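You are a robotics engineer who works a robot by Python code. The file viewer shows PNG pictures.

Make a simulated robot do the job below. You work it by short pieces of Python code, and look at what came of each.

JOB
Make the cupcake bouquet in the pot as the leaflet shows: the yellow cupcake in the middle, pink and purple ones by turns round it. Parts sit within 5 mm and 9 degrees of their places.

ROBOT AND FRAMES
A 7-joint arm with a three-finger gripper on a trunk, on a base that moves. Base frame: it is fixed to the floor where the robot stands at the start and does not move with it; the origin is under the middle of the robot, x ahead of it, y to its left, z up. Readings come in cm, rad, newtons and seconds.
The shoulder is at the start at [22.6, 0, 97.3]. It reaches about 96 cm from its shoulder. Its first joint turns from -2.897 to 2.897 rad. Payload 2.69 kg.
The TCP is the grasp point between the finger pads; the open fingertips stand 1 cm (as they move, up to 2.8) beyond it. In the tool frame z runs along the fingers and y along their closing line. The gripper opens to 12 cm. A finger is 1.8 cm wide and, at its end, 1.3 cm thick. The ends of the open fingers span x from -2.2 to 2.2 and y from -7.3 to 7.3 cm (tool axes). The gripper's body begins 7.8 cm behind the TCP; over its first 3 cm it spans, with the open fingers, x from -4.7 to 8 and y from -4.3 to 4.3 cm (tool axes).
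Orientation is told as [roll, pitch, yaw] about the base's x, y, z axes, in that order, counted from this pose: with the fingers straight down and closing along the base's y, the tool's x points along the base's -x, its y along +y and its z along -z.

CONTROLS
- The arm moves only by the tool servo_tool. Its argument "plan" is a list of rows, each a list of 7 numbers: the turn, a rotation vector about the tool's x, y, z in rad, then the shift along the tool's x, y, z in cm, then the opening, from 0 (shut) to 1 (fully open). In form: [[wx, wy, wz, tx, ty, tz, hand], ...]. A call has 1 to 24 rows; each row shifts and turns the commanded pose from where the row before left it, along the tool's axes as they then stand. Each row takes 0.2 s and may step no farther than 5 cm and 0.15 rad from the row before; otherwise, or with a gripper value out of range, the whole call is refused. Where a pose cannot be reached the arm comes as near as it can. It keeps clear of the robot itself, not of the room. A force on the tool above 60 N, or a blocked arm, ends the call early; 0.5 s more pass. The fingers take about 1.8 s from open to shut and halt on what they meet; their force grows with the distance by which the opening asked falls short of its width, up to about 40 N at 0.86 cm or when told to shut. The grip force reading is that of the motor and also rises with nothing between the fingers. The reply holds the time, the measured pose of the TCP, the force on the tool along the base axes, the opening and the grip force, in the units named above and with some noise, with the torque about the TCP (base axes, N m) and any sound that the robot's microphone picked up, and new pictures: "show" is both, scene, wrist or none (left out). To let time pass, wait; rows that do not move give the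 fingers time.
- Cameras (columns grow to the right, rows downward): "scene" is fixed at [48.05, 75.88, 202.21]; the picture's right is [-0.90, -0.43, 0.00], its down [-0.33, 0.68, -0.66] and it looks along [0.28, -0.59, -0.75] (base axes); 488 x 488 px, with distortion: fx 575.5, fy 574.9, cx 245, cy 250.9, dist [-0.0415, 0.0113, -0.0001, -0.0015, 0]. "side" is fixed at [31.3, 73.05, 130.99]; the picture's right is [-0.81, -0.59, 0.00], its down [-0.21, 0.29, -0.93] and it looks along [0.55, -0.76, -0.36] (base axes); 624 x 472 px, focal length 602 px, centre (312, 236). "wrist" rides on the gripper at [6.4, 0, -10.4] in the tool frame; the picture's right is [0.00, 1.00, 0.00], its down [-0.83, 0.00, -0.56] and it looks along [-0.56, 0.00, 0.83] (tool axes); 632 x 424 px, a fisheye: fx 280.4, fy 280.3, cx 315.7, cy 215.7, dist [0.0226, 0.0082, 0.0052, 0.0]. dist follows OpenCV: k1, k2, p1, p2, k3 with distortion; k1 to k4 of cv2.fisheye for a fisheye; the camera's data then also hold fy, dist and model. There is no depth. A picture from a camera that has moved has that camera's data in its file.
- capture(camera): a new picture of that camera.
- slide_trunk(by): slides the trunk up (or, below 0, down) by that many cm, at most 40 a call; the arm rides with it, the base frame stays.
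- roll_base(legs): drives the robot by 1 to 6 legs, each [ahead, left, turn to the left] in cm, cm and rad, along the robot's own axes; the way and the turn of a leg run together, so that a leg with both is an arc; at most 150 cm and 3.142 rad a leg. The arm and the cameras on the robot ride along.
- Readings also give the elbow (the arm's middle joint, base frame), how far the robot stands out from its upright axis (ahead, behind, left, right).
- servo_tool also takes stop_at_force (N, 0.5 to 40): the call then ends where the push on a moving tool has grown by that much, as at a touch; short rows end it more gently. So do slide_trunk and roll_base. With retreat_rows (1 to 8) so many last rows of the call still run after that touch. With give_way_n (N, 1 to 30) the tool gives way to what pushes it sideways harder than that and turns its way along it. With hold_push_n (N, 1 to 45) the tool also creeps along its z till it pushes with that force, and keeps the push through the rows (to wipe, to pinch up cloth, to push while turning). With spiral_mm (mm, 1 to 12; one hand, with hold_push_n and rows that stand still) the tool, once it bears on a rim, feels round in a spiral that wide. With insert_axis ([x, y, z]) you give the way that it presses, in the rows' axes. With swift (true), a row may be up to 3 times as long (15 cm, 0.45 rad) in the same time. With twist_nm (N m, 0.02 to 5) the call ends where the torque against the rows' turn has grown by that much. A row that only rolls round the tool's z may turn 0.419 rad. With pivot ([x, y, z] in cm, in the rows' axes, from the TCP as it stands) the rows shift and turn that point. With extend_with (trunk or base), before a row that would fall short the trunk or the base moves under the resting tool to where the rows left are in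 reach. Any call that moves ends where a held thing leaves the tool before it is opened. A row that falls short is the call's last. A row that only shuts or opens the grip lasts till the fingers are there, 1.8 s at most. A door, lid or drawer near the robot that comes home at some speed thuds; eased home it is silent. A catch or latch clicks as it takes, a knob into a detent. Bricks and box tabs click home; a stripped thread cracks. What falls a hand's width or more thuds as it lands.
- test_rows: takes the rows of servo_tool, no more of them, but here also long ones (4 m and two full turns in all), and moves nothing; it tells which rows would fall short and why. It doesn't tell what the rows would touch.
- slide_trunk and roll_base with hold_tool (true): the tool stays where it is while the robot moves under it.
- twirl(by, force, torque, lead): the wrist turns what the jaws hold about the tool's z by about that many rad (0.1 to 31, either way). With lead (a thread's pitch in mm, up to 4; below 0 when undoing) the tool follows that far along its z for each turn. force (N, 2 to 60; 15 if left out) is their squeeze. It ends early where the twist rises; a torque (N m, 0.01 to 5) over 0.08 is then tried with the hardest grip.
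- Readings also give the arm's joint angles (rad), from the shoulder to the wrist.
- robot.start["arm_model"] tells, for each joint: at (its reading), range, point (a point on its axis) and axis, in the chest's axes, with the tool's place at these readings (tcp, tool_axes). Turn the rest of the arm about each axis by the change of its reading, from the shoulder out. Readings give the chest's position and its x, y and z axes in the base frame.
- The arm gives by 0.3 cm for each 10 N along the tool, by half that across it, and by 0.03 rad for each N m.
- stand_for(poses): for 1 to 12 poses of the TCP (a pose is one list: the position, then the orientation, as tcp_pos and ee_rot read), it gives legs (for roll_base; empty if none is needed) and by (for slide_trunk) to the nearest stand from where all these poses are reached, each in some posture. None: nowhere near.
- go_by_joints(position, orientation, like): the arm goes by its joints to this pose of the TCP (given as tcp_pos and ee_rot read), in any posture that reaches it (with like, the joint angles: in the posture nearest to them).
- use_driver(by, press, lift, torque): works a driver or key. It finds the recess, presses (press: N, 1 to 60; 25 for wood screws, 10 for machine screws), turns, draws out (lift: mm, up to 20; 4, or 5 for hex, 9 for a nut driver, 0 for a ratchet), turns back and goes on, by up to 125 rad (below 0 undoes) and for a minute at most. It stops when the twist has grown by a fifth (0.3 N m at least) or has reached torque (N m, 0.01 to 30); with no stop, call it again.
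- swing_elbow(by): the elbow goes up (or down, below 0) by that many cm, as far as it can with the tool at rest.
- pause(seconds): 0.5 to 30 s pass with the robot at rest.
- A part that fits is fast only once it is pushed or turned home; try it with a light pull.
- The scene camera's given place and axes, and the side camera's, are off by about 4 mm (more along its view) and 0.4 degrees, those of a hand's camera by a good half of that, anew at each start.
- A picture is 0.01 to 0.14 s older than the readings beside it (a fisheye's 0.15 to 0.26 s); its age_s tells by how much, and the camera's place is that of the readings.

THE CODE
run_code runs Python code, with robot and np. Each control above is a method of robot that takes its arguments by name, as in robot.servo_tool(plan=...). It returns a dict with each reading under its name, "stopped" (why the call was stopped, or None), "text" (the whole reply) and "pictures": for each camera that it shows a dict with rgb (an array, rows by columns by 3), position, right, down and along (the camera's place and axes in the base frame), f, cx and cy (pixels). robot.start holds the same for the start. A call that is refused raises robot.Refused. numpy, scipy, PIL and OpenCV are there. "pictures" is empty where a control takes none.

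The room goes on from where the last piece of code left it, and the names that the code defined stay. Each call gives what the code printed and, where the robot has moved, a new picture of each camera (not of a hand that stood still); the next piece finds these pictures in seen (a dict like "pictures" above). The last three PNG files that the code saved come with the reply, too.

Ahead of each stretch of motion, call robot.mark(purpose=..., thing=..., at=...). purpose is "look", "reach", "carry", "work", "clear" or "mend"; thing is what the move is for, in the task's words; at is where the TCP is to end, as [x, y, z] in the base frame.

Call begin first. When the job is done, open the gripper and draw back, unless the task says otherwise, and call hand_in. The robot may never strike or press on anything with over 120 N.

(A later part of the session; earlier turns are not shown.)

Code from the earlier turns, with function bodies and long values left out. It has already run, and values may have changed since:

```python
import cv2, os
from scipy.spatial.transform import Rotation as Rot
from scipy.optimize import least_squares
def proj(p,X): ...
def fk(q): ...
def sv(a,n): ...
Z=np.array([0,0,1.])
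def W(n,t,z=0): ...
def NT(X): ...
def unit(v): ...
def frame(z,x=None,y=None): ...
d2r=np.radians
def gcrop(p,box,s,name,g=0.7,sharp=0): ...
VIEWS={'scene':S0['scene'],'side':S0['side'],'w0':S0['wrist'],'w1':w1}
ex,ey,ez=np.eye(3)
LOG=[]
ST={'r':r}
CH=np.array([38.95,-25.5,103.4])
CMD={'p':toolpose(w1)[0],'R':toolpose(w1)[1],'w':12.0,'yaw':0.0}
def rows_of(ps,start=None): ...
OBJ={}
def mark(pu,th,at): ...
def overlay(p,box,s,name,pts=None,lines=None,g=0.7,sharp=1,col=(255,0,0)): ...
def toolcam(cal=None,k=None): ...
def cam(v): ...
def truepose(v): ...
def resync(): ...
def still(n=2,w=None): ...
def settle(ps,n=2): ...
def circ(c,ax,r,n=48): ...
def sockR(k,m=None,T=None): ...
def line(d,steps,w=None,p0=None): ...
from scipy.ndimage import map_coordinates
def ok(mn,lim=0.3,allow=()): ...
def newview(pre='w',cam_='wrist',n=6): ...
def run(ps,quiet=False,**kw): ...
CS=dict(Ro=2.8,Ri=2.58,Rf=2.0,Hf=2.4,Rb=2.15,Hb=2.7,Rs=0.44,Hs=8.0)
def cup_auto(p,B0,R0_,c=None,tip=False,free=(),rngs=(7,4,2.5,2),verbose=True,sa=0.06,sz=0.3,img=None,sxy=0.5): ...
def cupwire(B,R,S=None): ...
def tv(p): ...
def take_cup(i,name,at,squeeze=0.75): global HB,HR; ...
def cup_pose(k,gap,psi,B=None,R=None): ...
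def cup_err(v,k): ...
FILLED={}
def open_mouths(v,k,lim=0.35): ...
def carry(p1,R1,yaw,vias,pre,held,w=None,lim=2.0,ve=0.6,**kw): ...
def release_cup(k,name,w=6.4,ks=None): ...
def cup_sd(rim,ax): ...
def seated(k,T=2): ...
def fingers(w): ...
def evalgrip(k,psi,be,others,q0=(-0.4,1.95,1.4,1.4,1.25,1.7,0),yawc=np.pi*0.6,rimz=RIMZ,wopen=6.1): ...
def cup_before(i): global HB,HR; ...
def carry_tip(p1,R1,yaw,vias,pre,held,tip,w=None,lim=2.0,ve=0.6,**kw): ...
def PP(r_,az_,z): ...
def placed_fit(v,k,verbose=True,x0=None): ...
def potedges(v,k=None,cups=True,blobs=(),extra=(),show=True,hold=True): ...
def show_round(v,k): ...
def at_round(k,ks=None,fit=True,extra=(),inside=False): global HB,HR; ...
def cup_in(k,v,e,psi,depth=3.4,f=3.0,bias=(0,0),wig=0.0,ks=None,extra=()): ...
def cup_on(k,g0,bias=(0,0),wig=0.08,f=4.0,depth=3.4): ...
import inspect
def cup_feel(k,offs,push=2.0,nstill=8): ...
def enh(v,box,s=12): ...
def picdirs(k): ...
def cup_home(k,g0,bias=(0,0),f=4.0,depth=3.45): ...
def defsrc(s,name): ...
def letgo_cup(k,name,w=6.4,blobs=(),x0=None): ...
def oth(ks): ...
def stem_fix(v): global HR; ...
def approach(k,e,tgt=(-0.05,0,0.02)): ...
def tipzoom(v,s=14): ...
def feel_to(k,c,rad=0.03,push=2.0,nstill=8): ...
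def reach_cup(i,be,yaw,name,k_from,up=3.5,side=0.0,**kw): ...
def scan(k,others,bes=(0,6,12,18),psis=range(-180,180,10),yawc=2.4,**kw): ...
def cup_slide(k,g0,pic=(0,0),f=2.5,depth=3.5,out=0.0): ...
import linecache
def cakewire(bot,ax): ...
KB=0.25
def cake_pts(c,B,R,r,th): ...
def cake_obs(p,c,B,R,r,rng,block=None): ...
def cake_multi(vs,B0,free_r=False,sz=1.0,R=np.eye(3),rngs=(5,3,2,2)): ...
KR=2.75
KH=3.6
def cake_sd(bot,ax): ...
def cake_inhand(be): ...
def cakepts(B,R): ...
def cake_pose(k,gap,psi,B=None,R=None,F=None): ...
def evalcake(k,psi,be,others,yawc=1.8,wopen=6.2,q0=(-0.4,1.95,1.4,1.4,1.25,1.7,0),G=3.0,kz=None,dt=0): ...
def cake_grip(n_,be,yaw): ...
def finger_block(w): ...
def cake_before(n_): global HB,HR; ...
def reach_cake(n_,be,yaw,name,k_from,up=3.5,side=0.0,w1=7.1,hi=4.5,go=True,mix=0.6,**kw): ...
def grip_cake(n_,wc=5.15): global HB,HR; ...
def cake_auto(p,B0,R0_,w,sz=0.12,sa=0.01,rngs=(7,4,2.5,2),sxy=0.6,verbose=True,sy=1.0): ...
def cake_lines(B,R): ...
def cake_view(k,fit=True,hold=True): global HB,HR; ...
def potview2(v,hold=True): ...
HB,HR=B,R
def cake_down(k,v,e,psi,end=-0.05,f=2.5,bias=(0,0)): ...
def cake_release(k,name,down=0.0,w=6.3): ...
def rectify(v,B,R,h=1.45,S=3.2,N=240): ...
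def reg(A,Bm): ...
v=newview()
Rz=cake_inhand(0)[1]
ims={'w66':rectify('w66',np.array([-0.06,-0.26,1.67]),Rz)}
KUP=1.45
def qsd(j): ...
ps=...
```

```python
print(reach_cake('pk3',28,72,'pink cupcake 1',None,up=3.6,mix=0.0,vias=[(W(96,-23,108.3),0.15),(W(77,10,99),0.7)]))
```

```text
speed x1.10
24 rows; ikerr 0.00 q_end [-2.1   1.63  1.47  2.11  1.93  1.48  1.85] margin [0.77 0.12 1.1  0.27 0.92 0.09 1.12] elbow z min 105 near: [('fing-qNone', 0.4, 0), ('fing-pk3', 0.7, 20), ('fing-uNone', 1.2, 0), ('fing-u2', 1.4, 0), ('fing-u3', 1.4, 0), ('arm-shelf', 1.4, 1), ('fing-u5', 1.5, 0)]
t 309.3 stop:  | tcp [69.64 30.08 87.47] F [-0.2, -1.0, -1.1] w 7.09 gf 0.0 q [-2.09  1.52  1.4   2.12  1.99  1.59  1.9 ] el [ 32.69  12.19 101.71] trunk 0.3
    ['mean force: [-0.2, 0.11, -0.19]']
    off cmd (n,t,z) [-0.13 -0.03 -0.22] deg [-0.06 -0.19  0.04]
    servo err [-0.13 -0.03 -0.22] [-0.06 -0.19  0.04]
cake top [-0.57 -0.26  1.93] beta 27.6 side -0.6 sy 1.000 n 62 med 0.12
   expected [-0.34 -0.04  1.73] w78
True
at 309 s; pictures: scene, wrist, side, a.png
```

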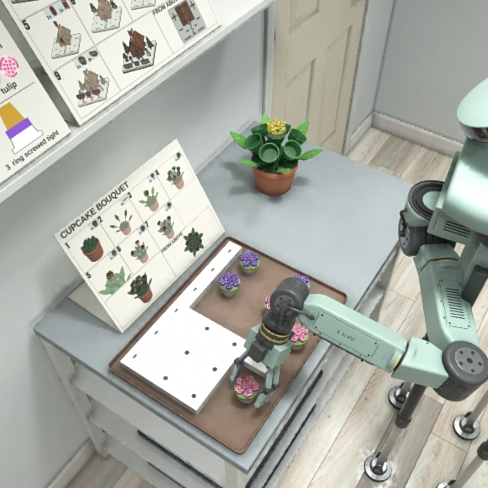

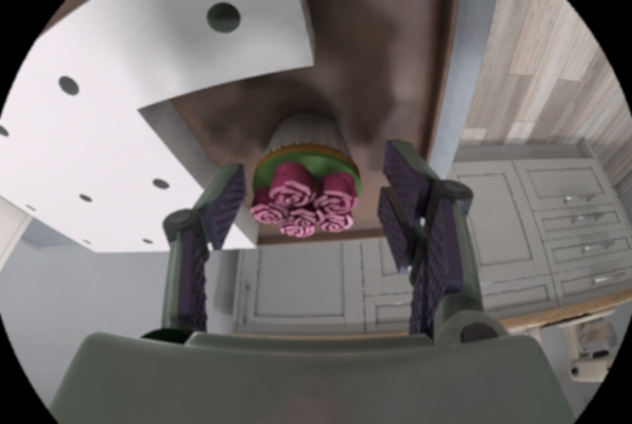

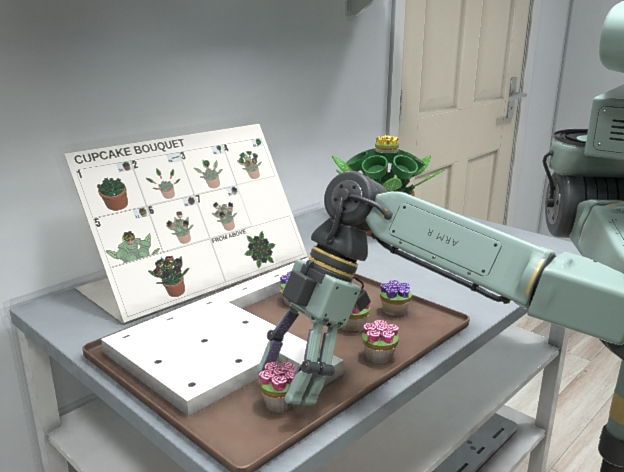

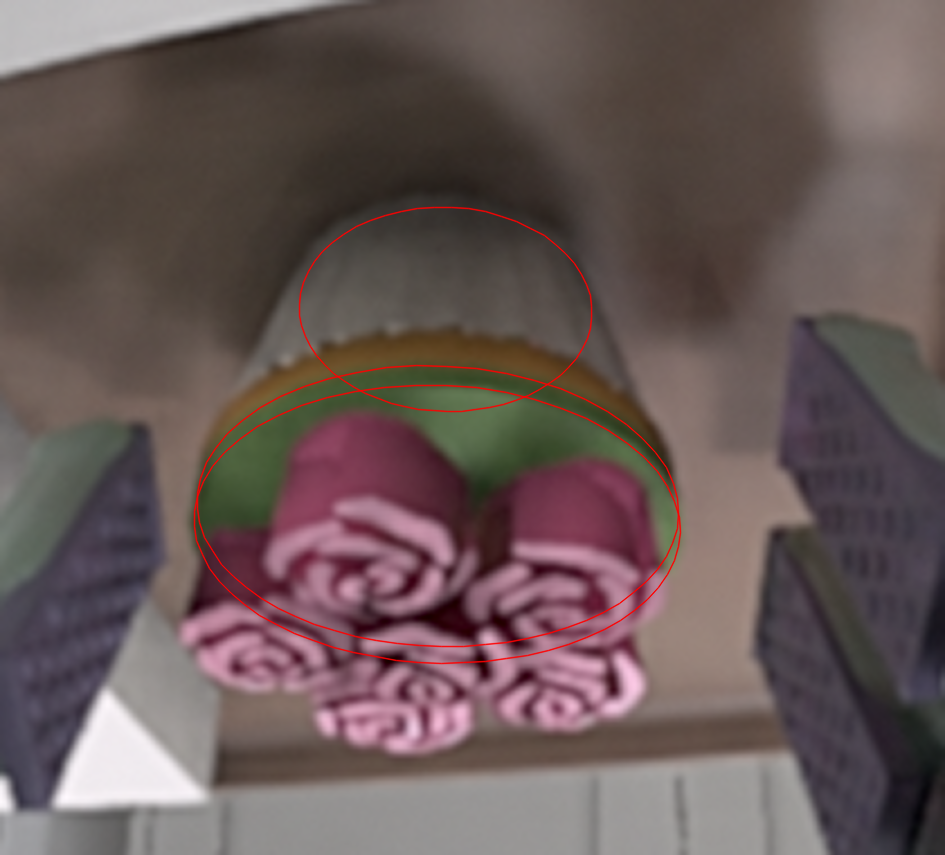

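```python
def take_cake(n_,name,at,wc=4.9,kz=1.85,up=(0.25,0.5,0.9,1.1,0.7)):
    global HB,HR
    resync(); tgt=np.array([-0.19+0.3*HR[0,2],0.09,kz]); d=HB-tgt; d=d if np.linalg.norm(d[:2])>0.1 or abs(d[2])>0.15 else d*0
    p0=CMD['p'].copy(); R_=CMD['R']; w0=CMD['w']
    r=run([dict(CMD,p=p0+R_@d,w=w) for w in([w0-0.3,w0-0.8] if d.any() else [w0-0.7])+[5.6,wc,wc]],quiet=True); HB=HB-d
    print('grip',r['grip_width'],r['grip_force'],'F',r['contact_force']); assert 0.7<r['grip_force']<5
    mark('carry',name,at); OBJ.pop(n_,None); resync()
    r=run(settle(line(Z,list(up)),3),quiet=True); print(r['grip_width'],r['grip_force'],r['text'].split('mean force:')[1][:22])
    v=newview(); HB,HR=cake_auto(VIEWS[v],HB,HR,wc,sz=0.1,rngs=(5,3,2,2),sy=0.92,sxy=0.25)
    overlay(tv(VIEWS[v]),(210,70,420,260),4.5,'a.png',lines=cake_lines(HB,HR),g=0.8); return v
HB=np.array([-0.5,-0.26,1.82]); HR=cake_inhand(d2r(28))[1]
k,psi=5,d2r(118)
vh=take_cake('pk3','pink cupcake 1',cake_pose(k,0,psi)[0])
```

```text
grip 4.94 2.2 F [0.5, -0.4, 1.1]
4.94 1.3  [-0.08, 0.57, -0.41]

cake top [-0.36  0.07  1.86] beta 28.0 side -0.0 sy 0.921 n 38 med 0.05
at 313 s; pictures: scene, wrist, side, a.png
```

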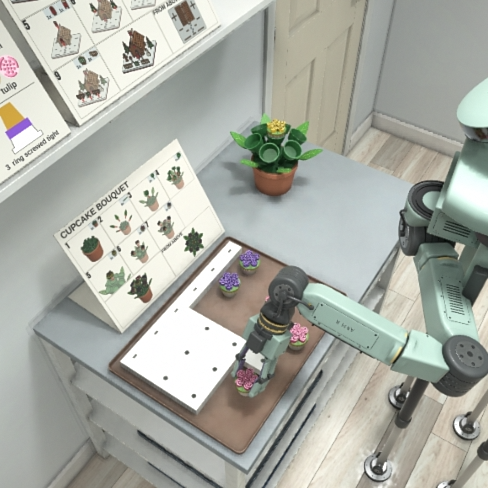

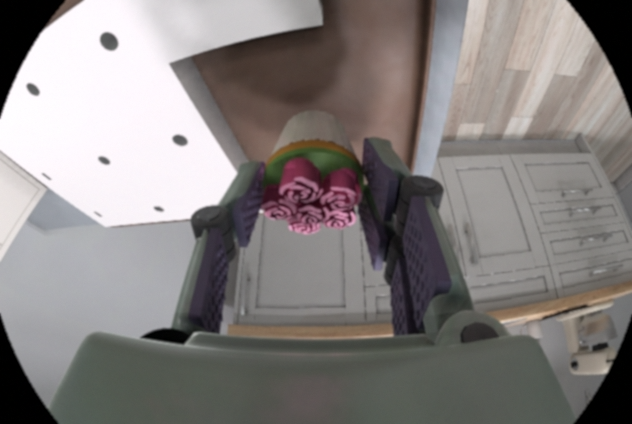

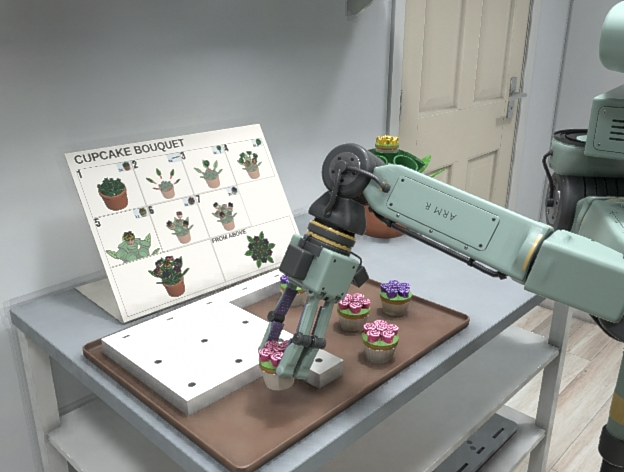

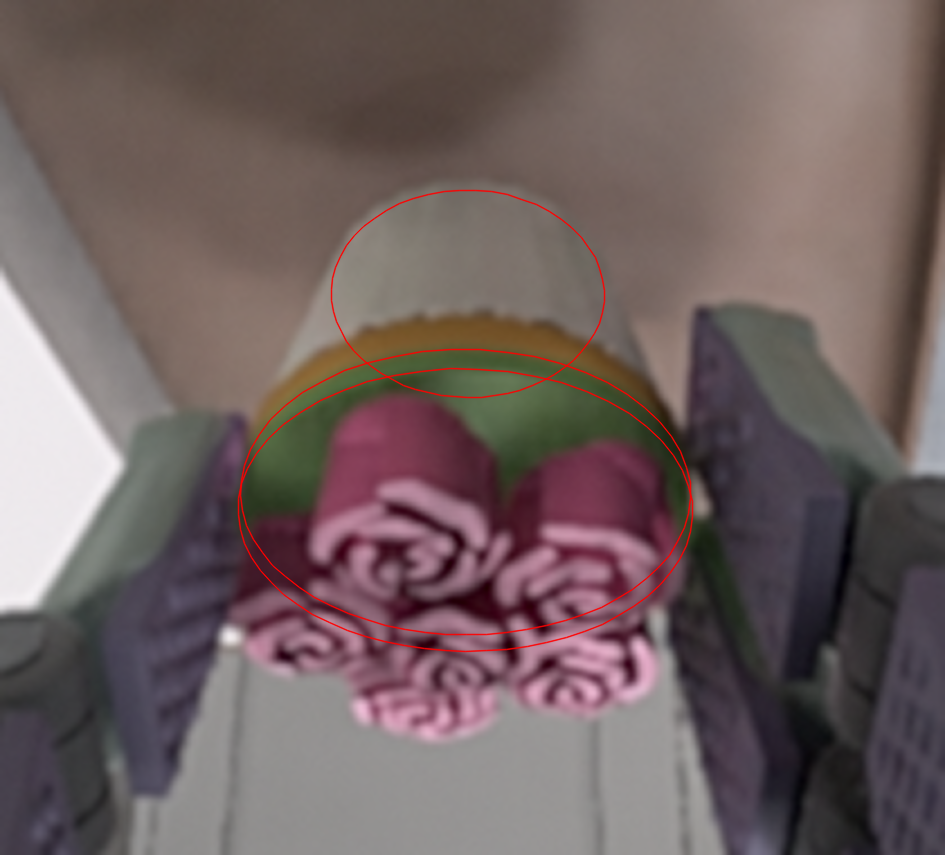

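```python
def cakepts(B,R): 
    ax=R[:,2]; return np.vstack([circ(B+(h-KH)*ax,ax,r_,17) for h,r_ in((-0.05,2.0),(1.3,2.25),(2.7,2.5),(3.4,2.75),(5.1,2.6))])
tip=HB-KH*HR[:,2]; tp0=NT(CMD['p']+CMD['R']@tip); a=FILLED[k][1]
p1,R1=cake_pose(k,2.9,psi); print(tp0,NT(p1),NT(p1+R1@tip))
for vs in([(PP(11,105,102.7),0.62),(PP(8.6,45,102.4),0.8),(PP(7.9,-3,101.7),0.93)],[(PP(11,105,102.3),0.55),(PP(9,45,102.0),0.75),(PP(8.2,-3,101.4),0.9)]):
    ps,mn=carry_tip(p1,R1,d2r(3),[(W(tp0[0]+1,tp0[1]-2.5,90),0.02),(W(85,2,99),0.3)]+vs,[0.5*a],cakepts(HB,HR),tip,lim=2.5)
    print(robot.test_rows(plan=rows_of(ps))['text'][:300])
```

```text
[70.34 31.37 85.99] [110.74 -35.66 105.11] [109.24 -34.64 100.22]
speed x1.20
24 rows; ikerr 0.00 q_end [0.04 2.03 1.69 0.86 1.29 1.97 2.23] margin [0.8  0.02 0.87 0.35 0.97 0.01 0.76] elbow z min 105 near: [('held-u5', 0.7, 20), ('arm-bracket', 1.1, 17), ('held-u0', 2.0, 17), ('held-u1', 2.1, 15), ('held-u4', 2.4, 20), ('fing-u5', 2.5, 20), ('fing-qNone', 2.5, 14)]
every row is in reach
speed x1.22
24 rows; ikerr 0.00 q_end [0.04 2.03 1.7  0.86 1.29 1.97 2.23] margin [0.8  0.01 0.87 0.35 0.97 0.01 0.76] elbow z min 105 near: [('held-u5', 0.7, 20), ('arm-bracket', 1.2, 17), ('held-u0', 1.8, 16), ('held-u1', 1.9, 15), ('held-u4', 2.4, 20), ('fing-u5', 2.5, 20)]
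every row is in reach
at 313 s; pictures: scene, wrist, side
```

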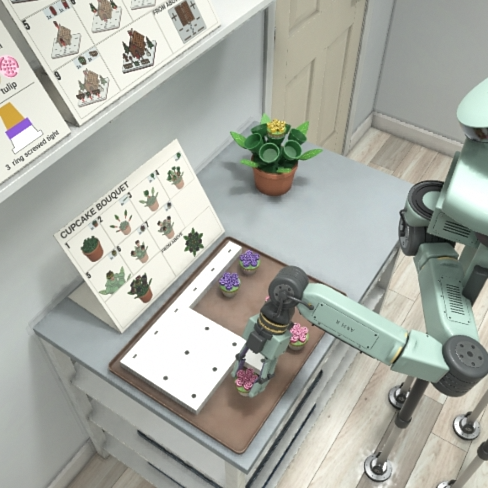

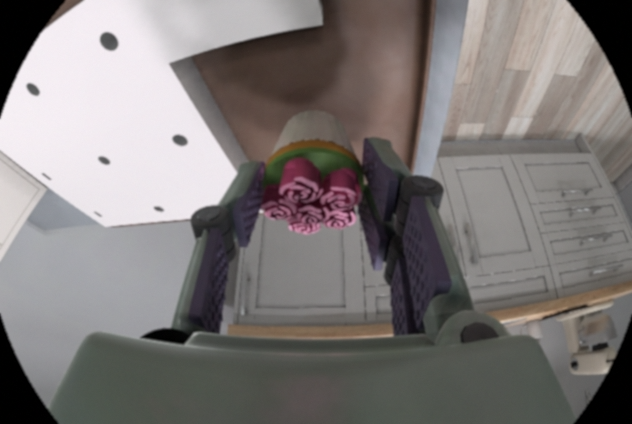

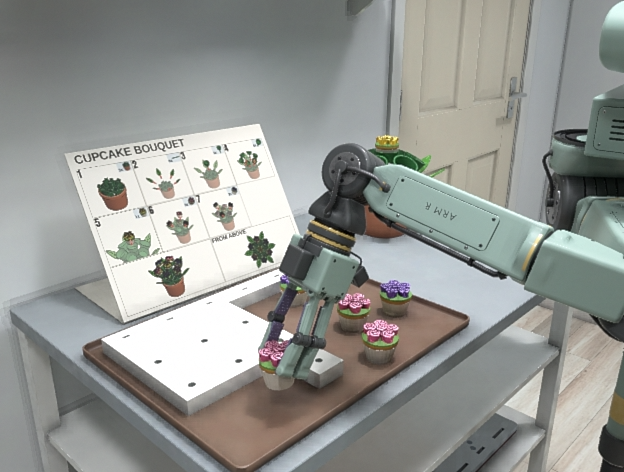

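```python
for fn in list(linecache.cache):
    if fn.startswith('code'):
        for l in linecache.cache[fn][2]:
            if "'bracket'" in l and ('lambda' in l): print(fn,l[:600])
def wristpts(q):
    p,R,pts,ax_=fk(np.array(q)); return pts+CH
for nm,q in(('cup5 w38',[l['joint angles'] for l in LOG if abs(l['clock']-184)<6][0]),('now',[0.04,2.03,1.69,0.86,1.29,1.97,2.23])):
    P=wristpts(q); print(nm,q,[NT(x).round(1).tolist() for x in P[3:]],OBJ['bracket'](P[4:]).round(1))
print([(l['clock'],round(float(OBJ['bracket'](wristpts(l['joint angles'])[4:]).min()),1)) for l in LOG if 'joint angles' in l and OBJ['bracket'](wristpts(l['joint angles'])[4:]).min()<11])
c_=cam('c9'); 
for ps_ in(108,112,118):
    pp,RR=cake_pose(k,3.4,d2r(ps_)); wr=pp-23.54*RR[:,2]; print(ps_,NT(wr),OBJ['bracket'](wr[None]),evalcake(5,d2r(ps_),d2r(28),[None],kz=1.86)['cl'])
ls=[circ(wr,unit(cam('d9')['position']-wr),6.0)]
sv(overlay(cam('d9'),(290,0,450,130),6,None,lines=ls),'a.png')
```

```text
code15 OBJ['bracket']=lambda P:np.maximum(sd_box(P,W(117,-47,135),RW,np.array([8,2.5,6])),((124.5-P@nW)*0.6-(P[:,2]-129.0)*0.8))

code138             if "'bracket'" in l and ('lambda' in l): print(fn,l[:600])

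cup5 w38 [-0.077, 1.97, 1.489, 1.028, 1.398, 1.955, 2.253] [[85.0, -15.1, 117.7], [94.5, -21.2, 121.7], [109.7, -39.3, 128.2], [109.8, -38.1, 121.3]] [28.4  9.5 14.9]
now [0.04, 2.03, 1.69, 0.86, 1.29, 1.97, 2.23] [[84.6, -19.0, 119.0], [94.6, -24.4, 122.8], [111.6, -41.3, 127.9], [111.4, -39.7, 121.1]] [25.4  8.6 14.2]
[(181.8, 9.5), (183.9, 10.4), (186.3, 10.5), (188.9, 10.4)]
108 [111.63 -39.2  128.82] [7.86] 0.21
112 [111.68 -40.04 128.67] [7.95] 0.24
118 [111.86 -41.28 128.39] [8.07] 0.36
at 313 s; pictures: a.png
```

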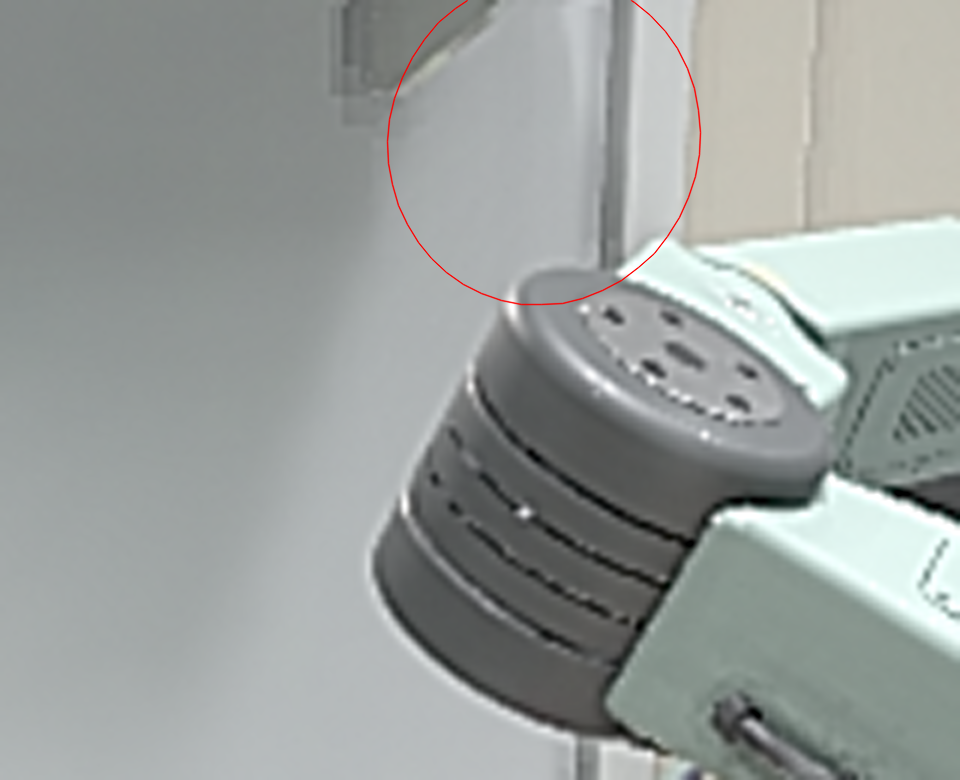

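```python
ps,mn=carry_tip(p1,R1,d2r(3),[(W(tp0[0]+1,tp0[1]-2.5,90),0.02),(W(85,2,99),0.3),(PP(11,105,102.5),0.58),(PP(8.8,45,102.2),0.77),(PP(8.0,-3,101.5),0.92)],[0.5*a],cakepts(HB,HR),tip,lim=2.5)
def inhand_shift(v0,v1):
    """has the cake moved in the fingers?"""
    cc,M=reg(rectify(v0,HB,HR),rectify(v1,HB,HR)); c=M@[120,120,1]-120; print('in hand: cc %.2f shift y %.2f x %.2f, scale %.3f %.3f'%(cc,c[0]*6.4/240,-c[1]*6.4/240,M[0,0],M[1,1]))
if ok(mn,lim=0.6):
    r=run(ps); v,e=cake_view(k); inhand_shift(vh,v)
```

```text
speed x1.20
24 rows; ikerr 0.00 q_end [0.04 2.03 1.69 0.86 1.29 1.97 2.23] margin [0.8  0.02 0.87 0.35 0.97 0.01 0.76] elbow z min 105 near: [('held-u5', 0.7, 20), ('arm-bracket', 1.2, 17), ('held-u0', 1.9, 17), ('held-u1', 2.0, 15), ('held-u4', 2.4, 20), ('fing-u5', 2.5, 20)]
t 317.5 stop:  | tcp [110.76 -35.51 105.26] F [0.0, 0.0, 0.0] w 4.94 gf 0.9 q [0.03 2.01 1.63 0.87 1.34 2.   2.21] el [ 85.1  -18.65 118.51] trunk 0.3
    ['mean force: [-0.19, -0.04, -0.61]']
    off cmd (n,t,z) [0.08 0.13 0.21] deg [-0.34 -0.17  0.12]
    servo err [0.08 0.13 0.21] [-0.34 -0.17  0.12]
w80 ex [ 0.13 -0.07  0.16  0.04 -0.05 -0.16] n 212 med 0.70
base: gap 2.98, side 0.04, normal 0.04; tilt side 0.4 normal 0.3
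in hand: cc 0.69 shift y -0.00 x -0.01, scale 1.008 1.010
at 318 s; pictures: scene, wrist, side, a.png
```

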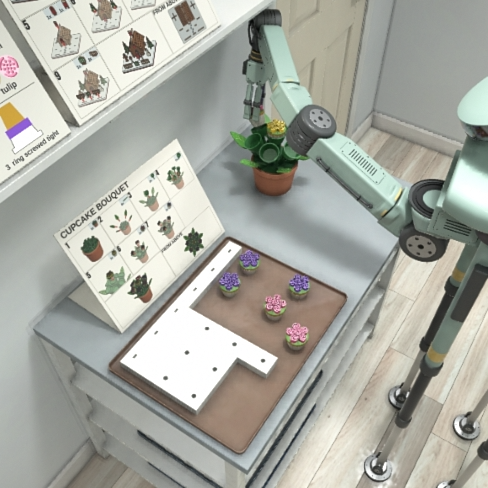

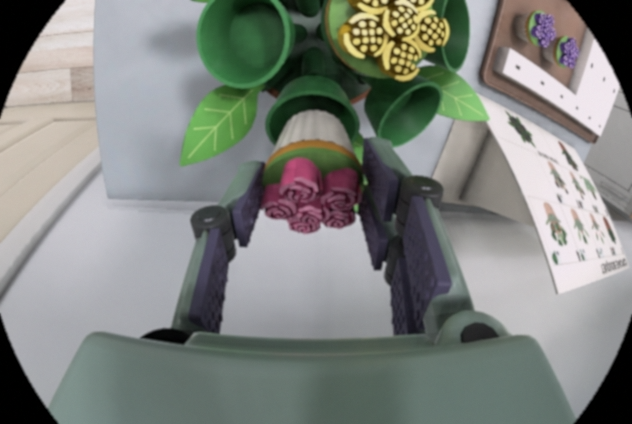

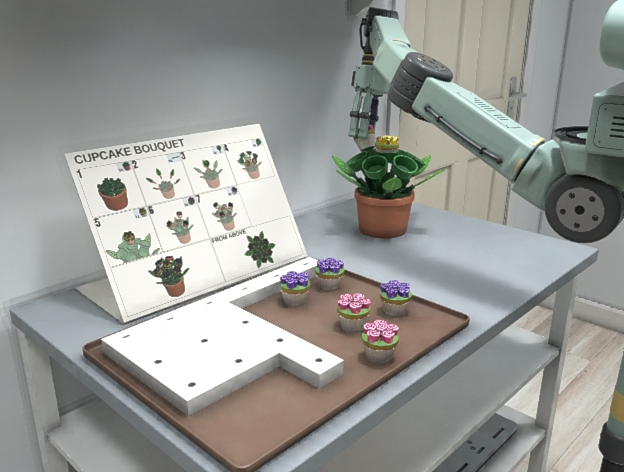

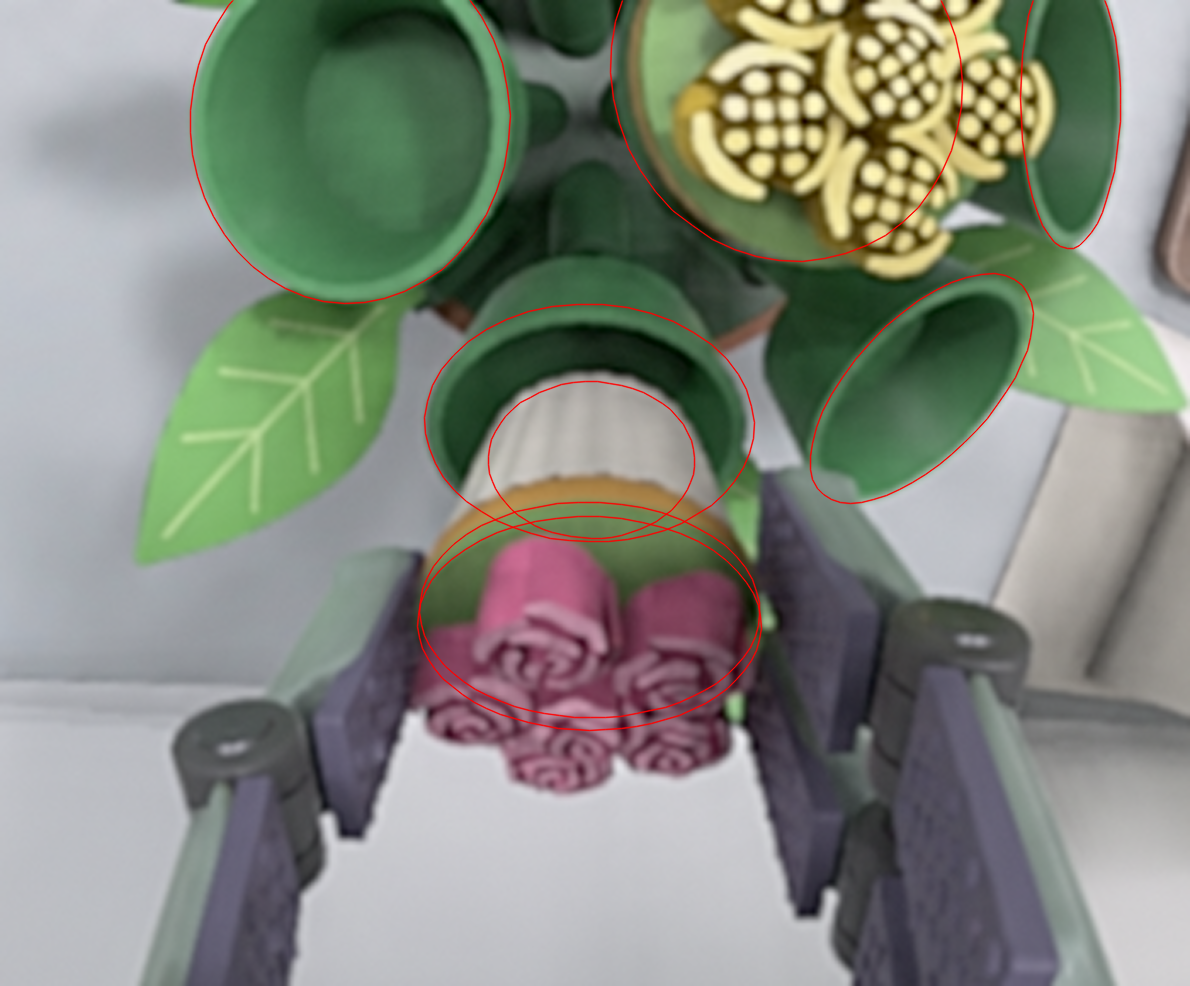

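```python
v,e=cake_down(k,v,e,psi,end=-0.1,bias=(0,-0.03)); inhand_shift(vh,v)
```

```text
t 319.9 stop: stopped in row 10: the force on the tool changed by as much  | tcp [109.46 -35.3  102.79] F [0.2, -0.7, 0.9] w 4.94 gf 1.6 q [-0.04  1.99  1.61  1.01  1.33  1.96  2.14] el [ 84.69 -16.49 117.87] trunk 0.3
    off cmd (n,t,z) [0.18 0.01 0.08] deg [ 0.19  0.06 -0.14]
4.94 1.6 [0.2, -0.7, 0.9]
w81 ex [ 0.14 -0.16  0.08  0.15 -0.06 -0.06] n 181 med 0.72
base: gap 0.20, side -0.04, normal -0.13; tilt side -0.2 normal -0.1
in hand: cc 0.73 shift y -0.00 x -0.01, scale 1.008 1.008
at 320 s; pictures: scene, wrist, side, a.png
```

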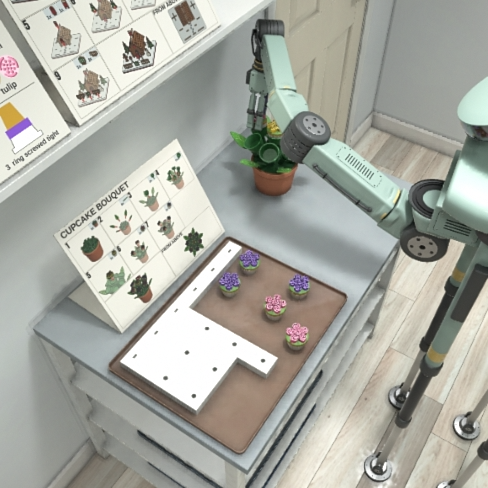

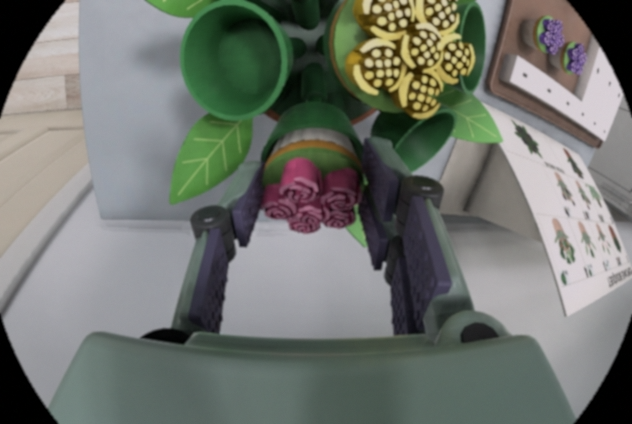

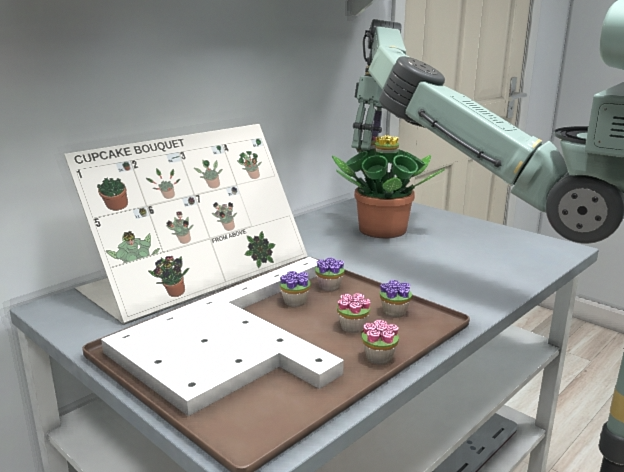

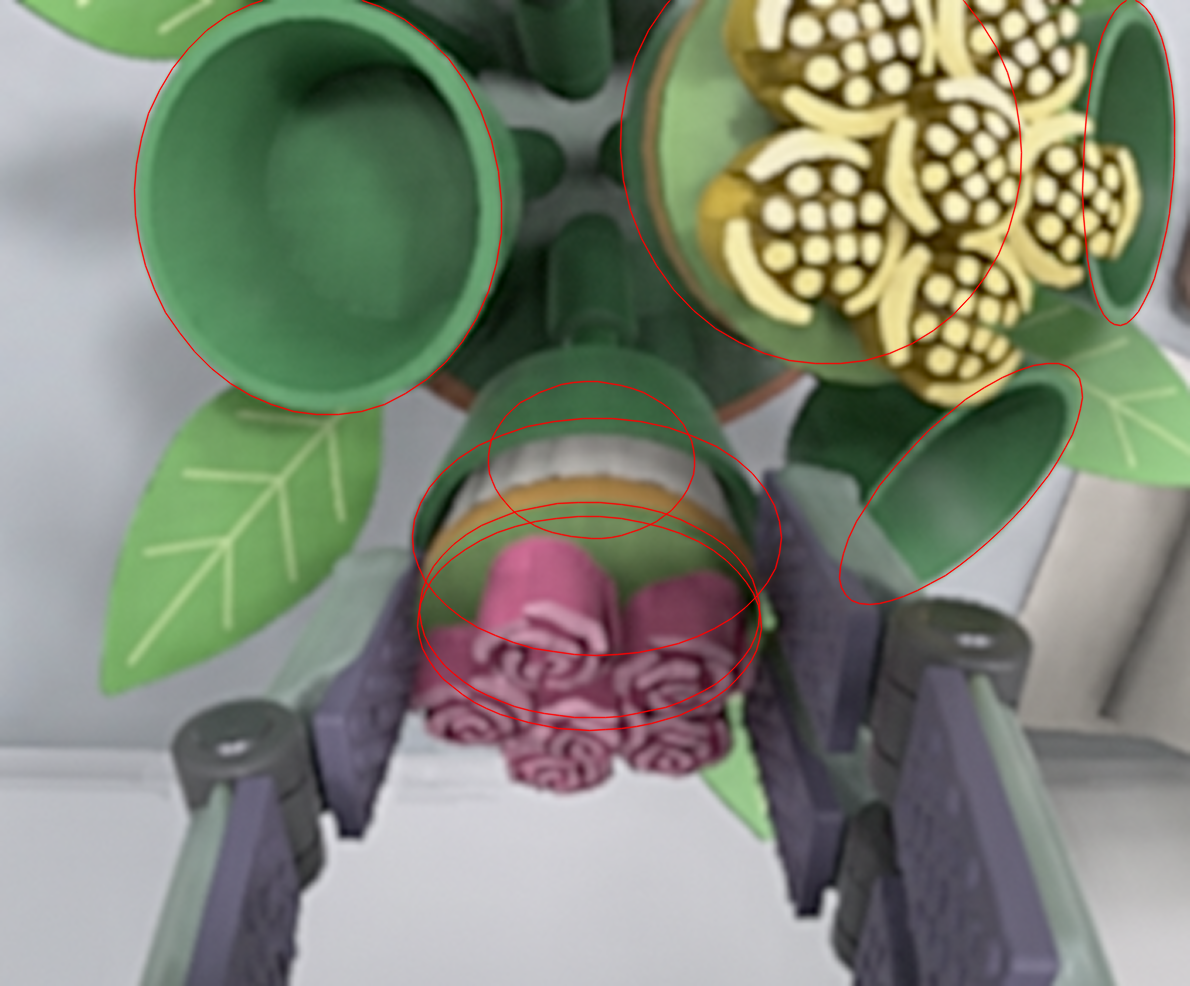

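```python
def cake_release(k,name,down=0.0,w=6.3):
    resync(); a=FILLED[k][1]
    if down: r=run(settle(line(-a,[down*.6,down*.4]),2),stop_at_force=2.5,quiet=True)
    mark('clear',name,CMD['p']+4*a); r=run(still(4,w),quiet=True); print(r['grip_width'],r['grip_force'],r['contact_force'])
    OBJ[f'q{k}']=qsd(k); v=newview(); potview2(v,False); pt,Rt=truepose(v); rim,a=FILLED[k]; inhand_shift(vh,v)
    ls=[circ(r_,a_,CS['Ro']) for r_,a_ in FILLED.values()]+[circ(rim+h*a,a,KR) for h in(KUP,KUP-KB)]
    sv(np.hstack([overlay(cam(v),(140,0,490,290),2.4,None,lines=ls,g=0.75),gcrop(cam(v),(235,95,395,240),4.8,None,sharp=1,g=0.7)]),'a.png'); return v
v=cake_release(k,'pink cupcake 1',w=6.2)
```

```text
6.23 0.1 [0.3, 0.3, -0.1]
w82 ex [ 0.13 -0.15  0.06  0.21 -0.06 -0.11] n 143 med 0.67
in hand: cc 0.78 shift y 0.01 x 0.07, scale 1.048 0.987
at 322 s; pictures: scene, wrist, side, a.png
```

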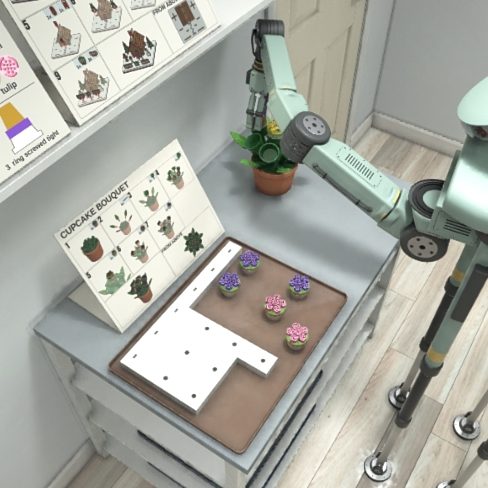

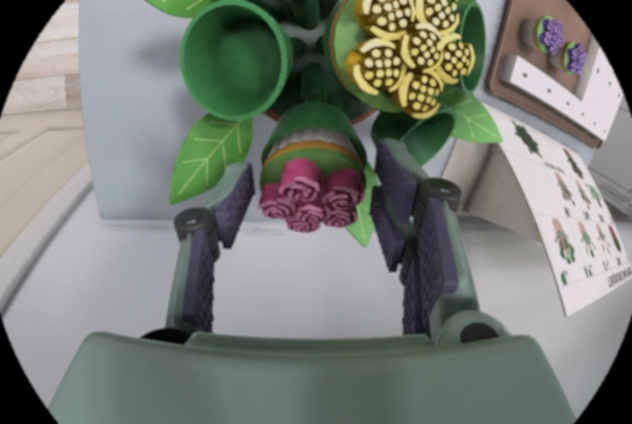

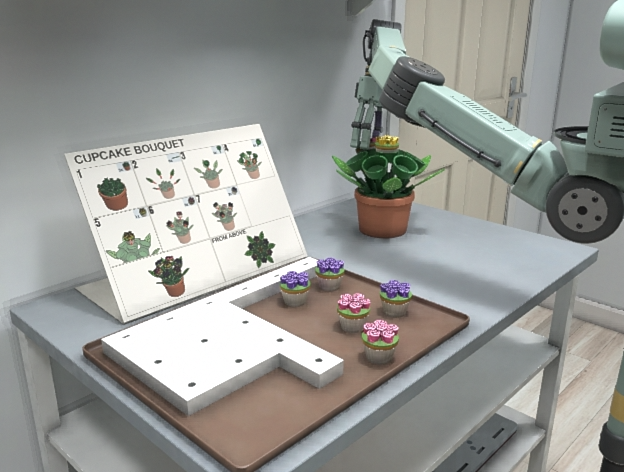

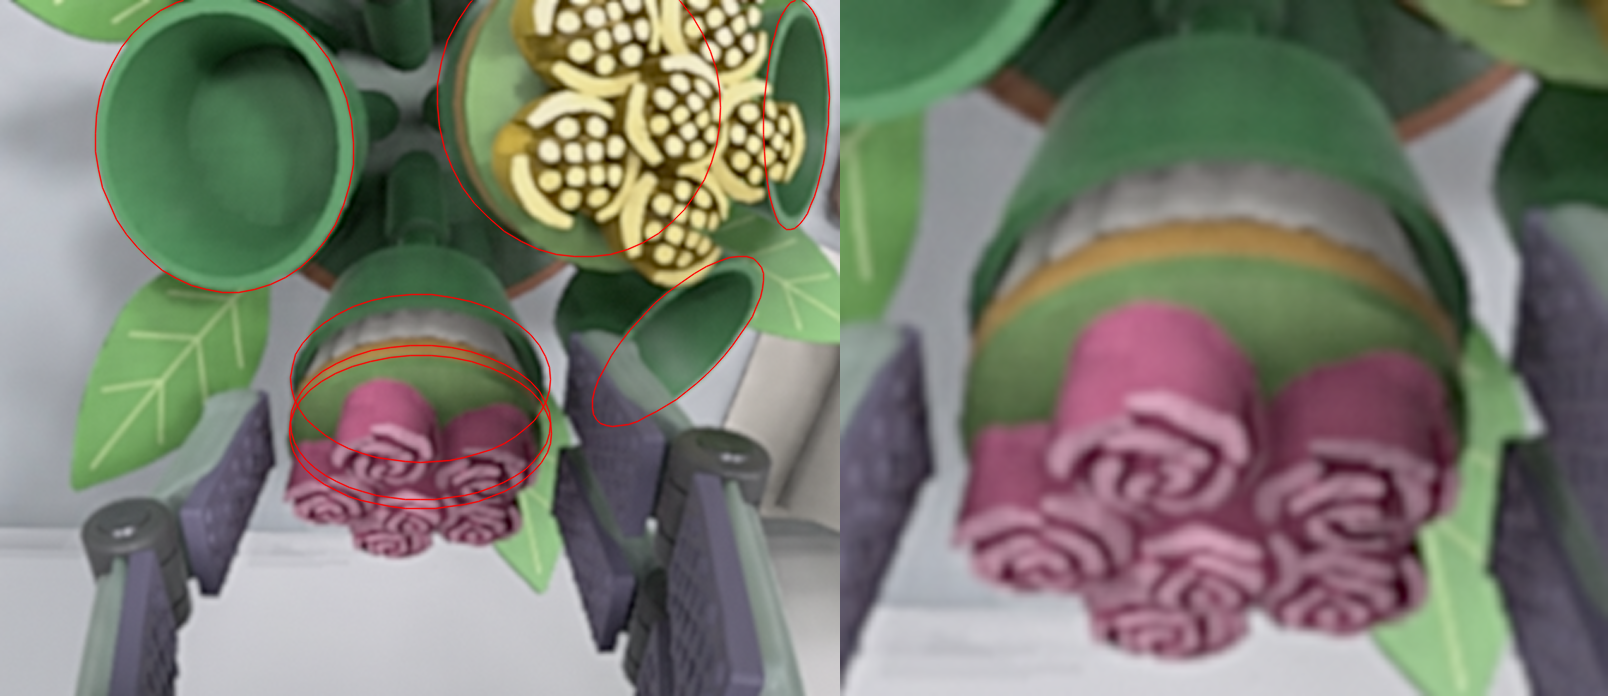

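```python
KZ=1.85
for vias in([(W(107,-26,107.0),0.15),(W(88,-3,101),0.65)],[(W(106.5,-25.5,107.3),0.2),(W(90,-5,102),0.65)]):
    ps,mn=reach_cake('pk1',0,88,'pink cupcake 2',5,up=4.2,mix=0.8,vias=vias,go=False,lim=2.2)
    print([ (NT(p_['p']).round(1).tolist(),round(float(p_['w']),1)) for p_ in ps[:5]],NT(CMD['p']))
```

```text
23 rows; ikerr 0.00 q_end [-1.85  1.76  1.42  2.25  1.33  1.57  1.19] margin [1.02 0.02 0.82 0.32 1.53 0.02 0.73] elbow z min 110 near: [('fing-q5', 0.3, 3), ('fing-pk1', 0.8, 19), ('fing-u5', 0.9, 0), ('fing-u0', 1.0, 0), ('fing-pk2', 1.3, 19), ('arm-bracket', 1.3, 1), ('fing-uNone', 2.1, 0), ('fing-qNone', 2.1, 0)]
[([110.0, -35.5, 104.1], 6.2), ([110.8, -36.0, 106.6], 6.2), ([109.6, -32.4, 106.9], 6.6), ([108.2, -28.7, 107.0], 7.0), ([106.5, -25.1, 107.0], 7.1)] [109.57 -35.23 102.77]
23 rows; ikerr 0.00 q_end [-1.85  1.75  1.42  2.25  1.33  1.57  1.19] margin [1.02 0.02 0.82 0.32 1.52 0.02 0.73] elbow z min 110 near: [('fing-q5', 0.3, 0), ('fing-pk1', 0.8, 19), ('fing-u5', 0.9, 0), ('fing-u0', 1.0, 0), ('fing-pk2', 1.3, 19), ('arm-bracket', 1.3, 1), ('fing-uNone', 2.1, 0), ('fing-qNone', 2.1, 0)]
[([110.0, -35.5, 104.1], 6.2), ([110.8, -36.0, 106.6], 6.2), ([109.5, -32.5, 107.2], 6.6), ([108.0, -28.8, 107.3], 6.9), ([106.3, -25.2, 107.3], 7.1)] [109.57 -35.23 102.77]
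at 322 s; pictures: none, as the robot has not moved
```

```python
def rowclear(ps,names,n=6,sub=4):
    a=CMD; out=[]
    for b in ps[:n]:
        m=9
        for s in np.arange(1,sub+1)/sub:
            p=a['p']+(b['p']-a['p'])*s; R=a['R']@Rot.from_rotvec(s*Rot.from_matrix(a['R'].T@b['R']).as_rotvec()).as_matrix(); P=fingers(a['w']+(b['w']-a['w'])*s)@R.T+p
            m=min(m,min(OBJ[x](P).min() for x in names))
        out.append(round(float(m),2)); a=b
    return out
kw=dict(up=4.6,mix=1.5,vias=[(W(106.5,-25.5,107.6),0.2),(W(90,-5,102),0.65)])
ps,mn=reach_cake('pk1',0,88,'pink cupcake 2',5,go=False,lim=2.2,**kw); rc=rowclear(ps,['q5']); print(rc)
if min(rc[2:])>0.6: print(reach_cake('pk1',0,88,'pink cupcake 2',5,**kw))
```

```text
23 rows; ikerr 0.00 q_end [-1.85  1.75  1.42  2.25  1.34  1.57  1.19] margin [1.02 0.02 0.82 0.32 1.52 0.02 0.74] elbow z min 110 near: [('fing-q5', 0.3, 0), ('fing-pk1', 0.8, 19), ('fing-u5', 0.9, 0), ('fing-u0', 1.0, 0), ('fing-pk2', 1.3, 19), ('arm-bracket', 1.4, 2), ('fing-uNone', 2.1, 0), ('fing-qNone', 2.1, 0)]
[0.33, 0.49, 1.41, 0.78, 1.15, 4.53]
23 rows; ikerr 0.00 q_end [-1.85  1.75  1.42  2.25  1.34  1.57  1.19] margin [1.02 0.02 0.82 0.32 1.52 0.02 0.74] elbow z min 110 near: [('fing-q5', 0.3, 0), ('fing-pk1', 0.8, 19), ('fing-u5', 0.9, 0), ('fing-u0', 1.0, 0), ('fing-pk2', 1.3, 19), ('arm-bracket', 1.4, 2)]
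t 326.5 stop:  | tcp [76.47  8.54 87.66] F [0.1, 0.1, -0.4] w 7.12 gf 0.1 q [-1.85  1.77  1.43  2.25  1.32  1.55  1.2 ] el [ 40.71  14.85 110.98] trunk 0.3
    ['mean force: [-0.23, -0.19, -0.33]']
    off cmd (n,t,z) [-0.   -0.07 -0.09] deg [-0.16 -0.14 -0.08]
    servo err [-0.   -0.07 -0.09] [-0.16 -0.14 -0.08]
cake top [-0.33 -0.07  2.56] beta 11.3 side 2.9 sy 1.000 n 57 med 0.17
   expected [-0.27  0.06  1.76] w83
True
at 327 s; pictures: scene, wrist, side, a.png
```

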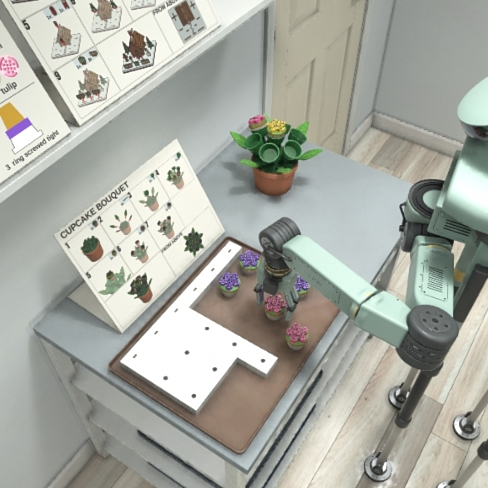

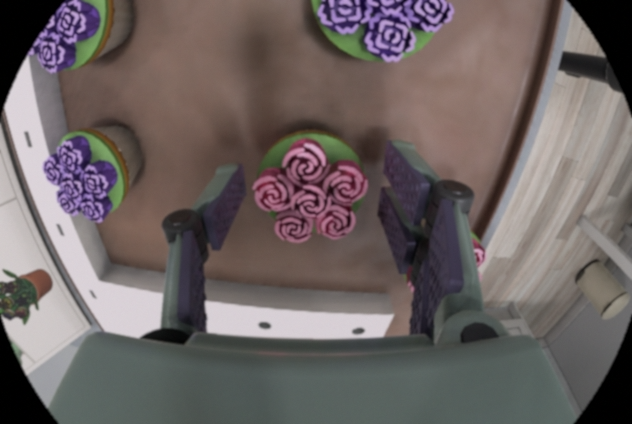

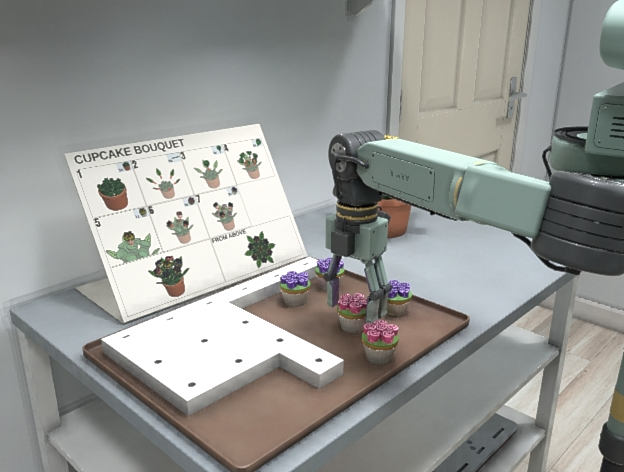

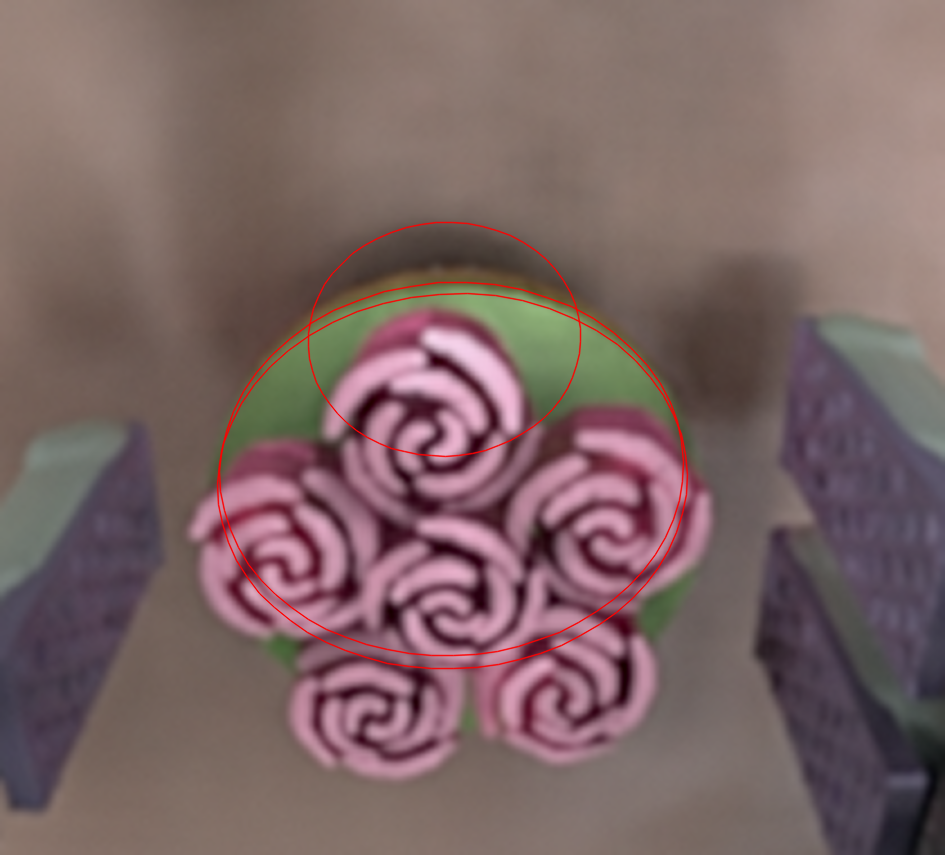

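```python
def cake_auto(p,B0,R0_,w,sz=0.1,sa=0.005,rngs=(7,4,2.5,2),sxy=0.6,verbose=True,sy=1.0):
    c=toolcam(); x=np.zeros(6); blk=finger_block(w)
    rot=lambda x:R0_@Rot.from_rotvec([x[3],x[4],0]).as_matrix()
    mk=lambda x:(B0+x[:3],rot(x)@np.diag([1,sy+x[5],1]),KR)
    for rng in rngs:
        B,R,r_=mk(x); th,E,nr,wt=cake_obs(p,c,B,R,r_,rng,blk); fs=0.7 if rng<5 else 2.0
        def f(x):
            d=((proj(c,cake_pts(c,*mk(x),th)[0])-E)*nr).sum(1)
            return np.r_[np.sign(d)*fs*np.sqrt(np.log1p((d/fs)**2))*wt/1.2,x[:3]/sxy,x[:3]@R0_[:,2]/sz,x[3:5]/sa,x[5]/(0.02 if sy<1 else 1e-4)]
        s=least_squares(f,x,x_scale=[.1,.1,.1,.01,.01,.02]); x=s.x
    B,R=B0+x[:3],rot(x); ST['sy']=sy+x[5]
    if verbose: print('cake top',B,'beta %.1f side %.1f sy %.3f'%(np.degrees(np.arctan2(-R[0,2],-R[2,2])),np.degrees(R[1,2]),sy+x[5]),'n',int((wt>.3).sum()),'med %.2f'%np.median(np.abs(s.fun[:len(th)][wt>.3])*1.2))
    return B,R
defsrc(inspect.getsource(cake_before).replace("CMD['w']);","CMD['w'],sz=0.05);"),'cb')
cake_before('pk1')
```

```text
cake top [-0.25 -0.03  1.75] beta -0.2 side -0.1 sy 1.000 n 49 med 0.11
   expected [-0.27  0.06  1.76] w84
at 327 s; pictures: a.png
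```

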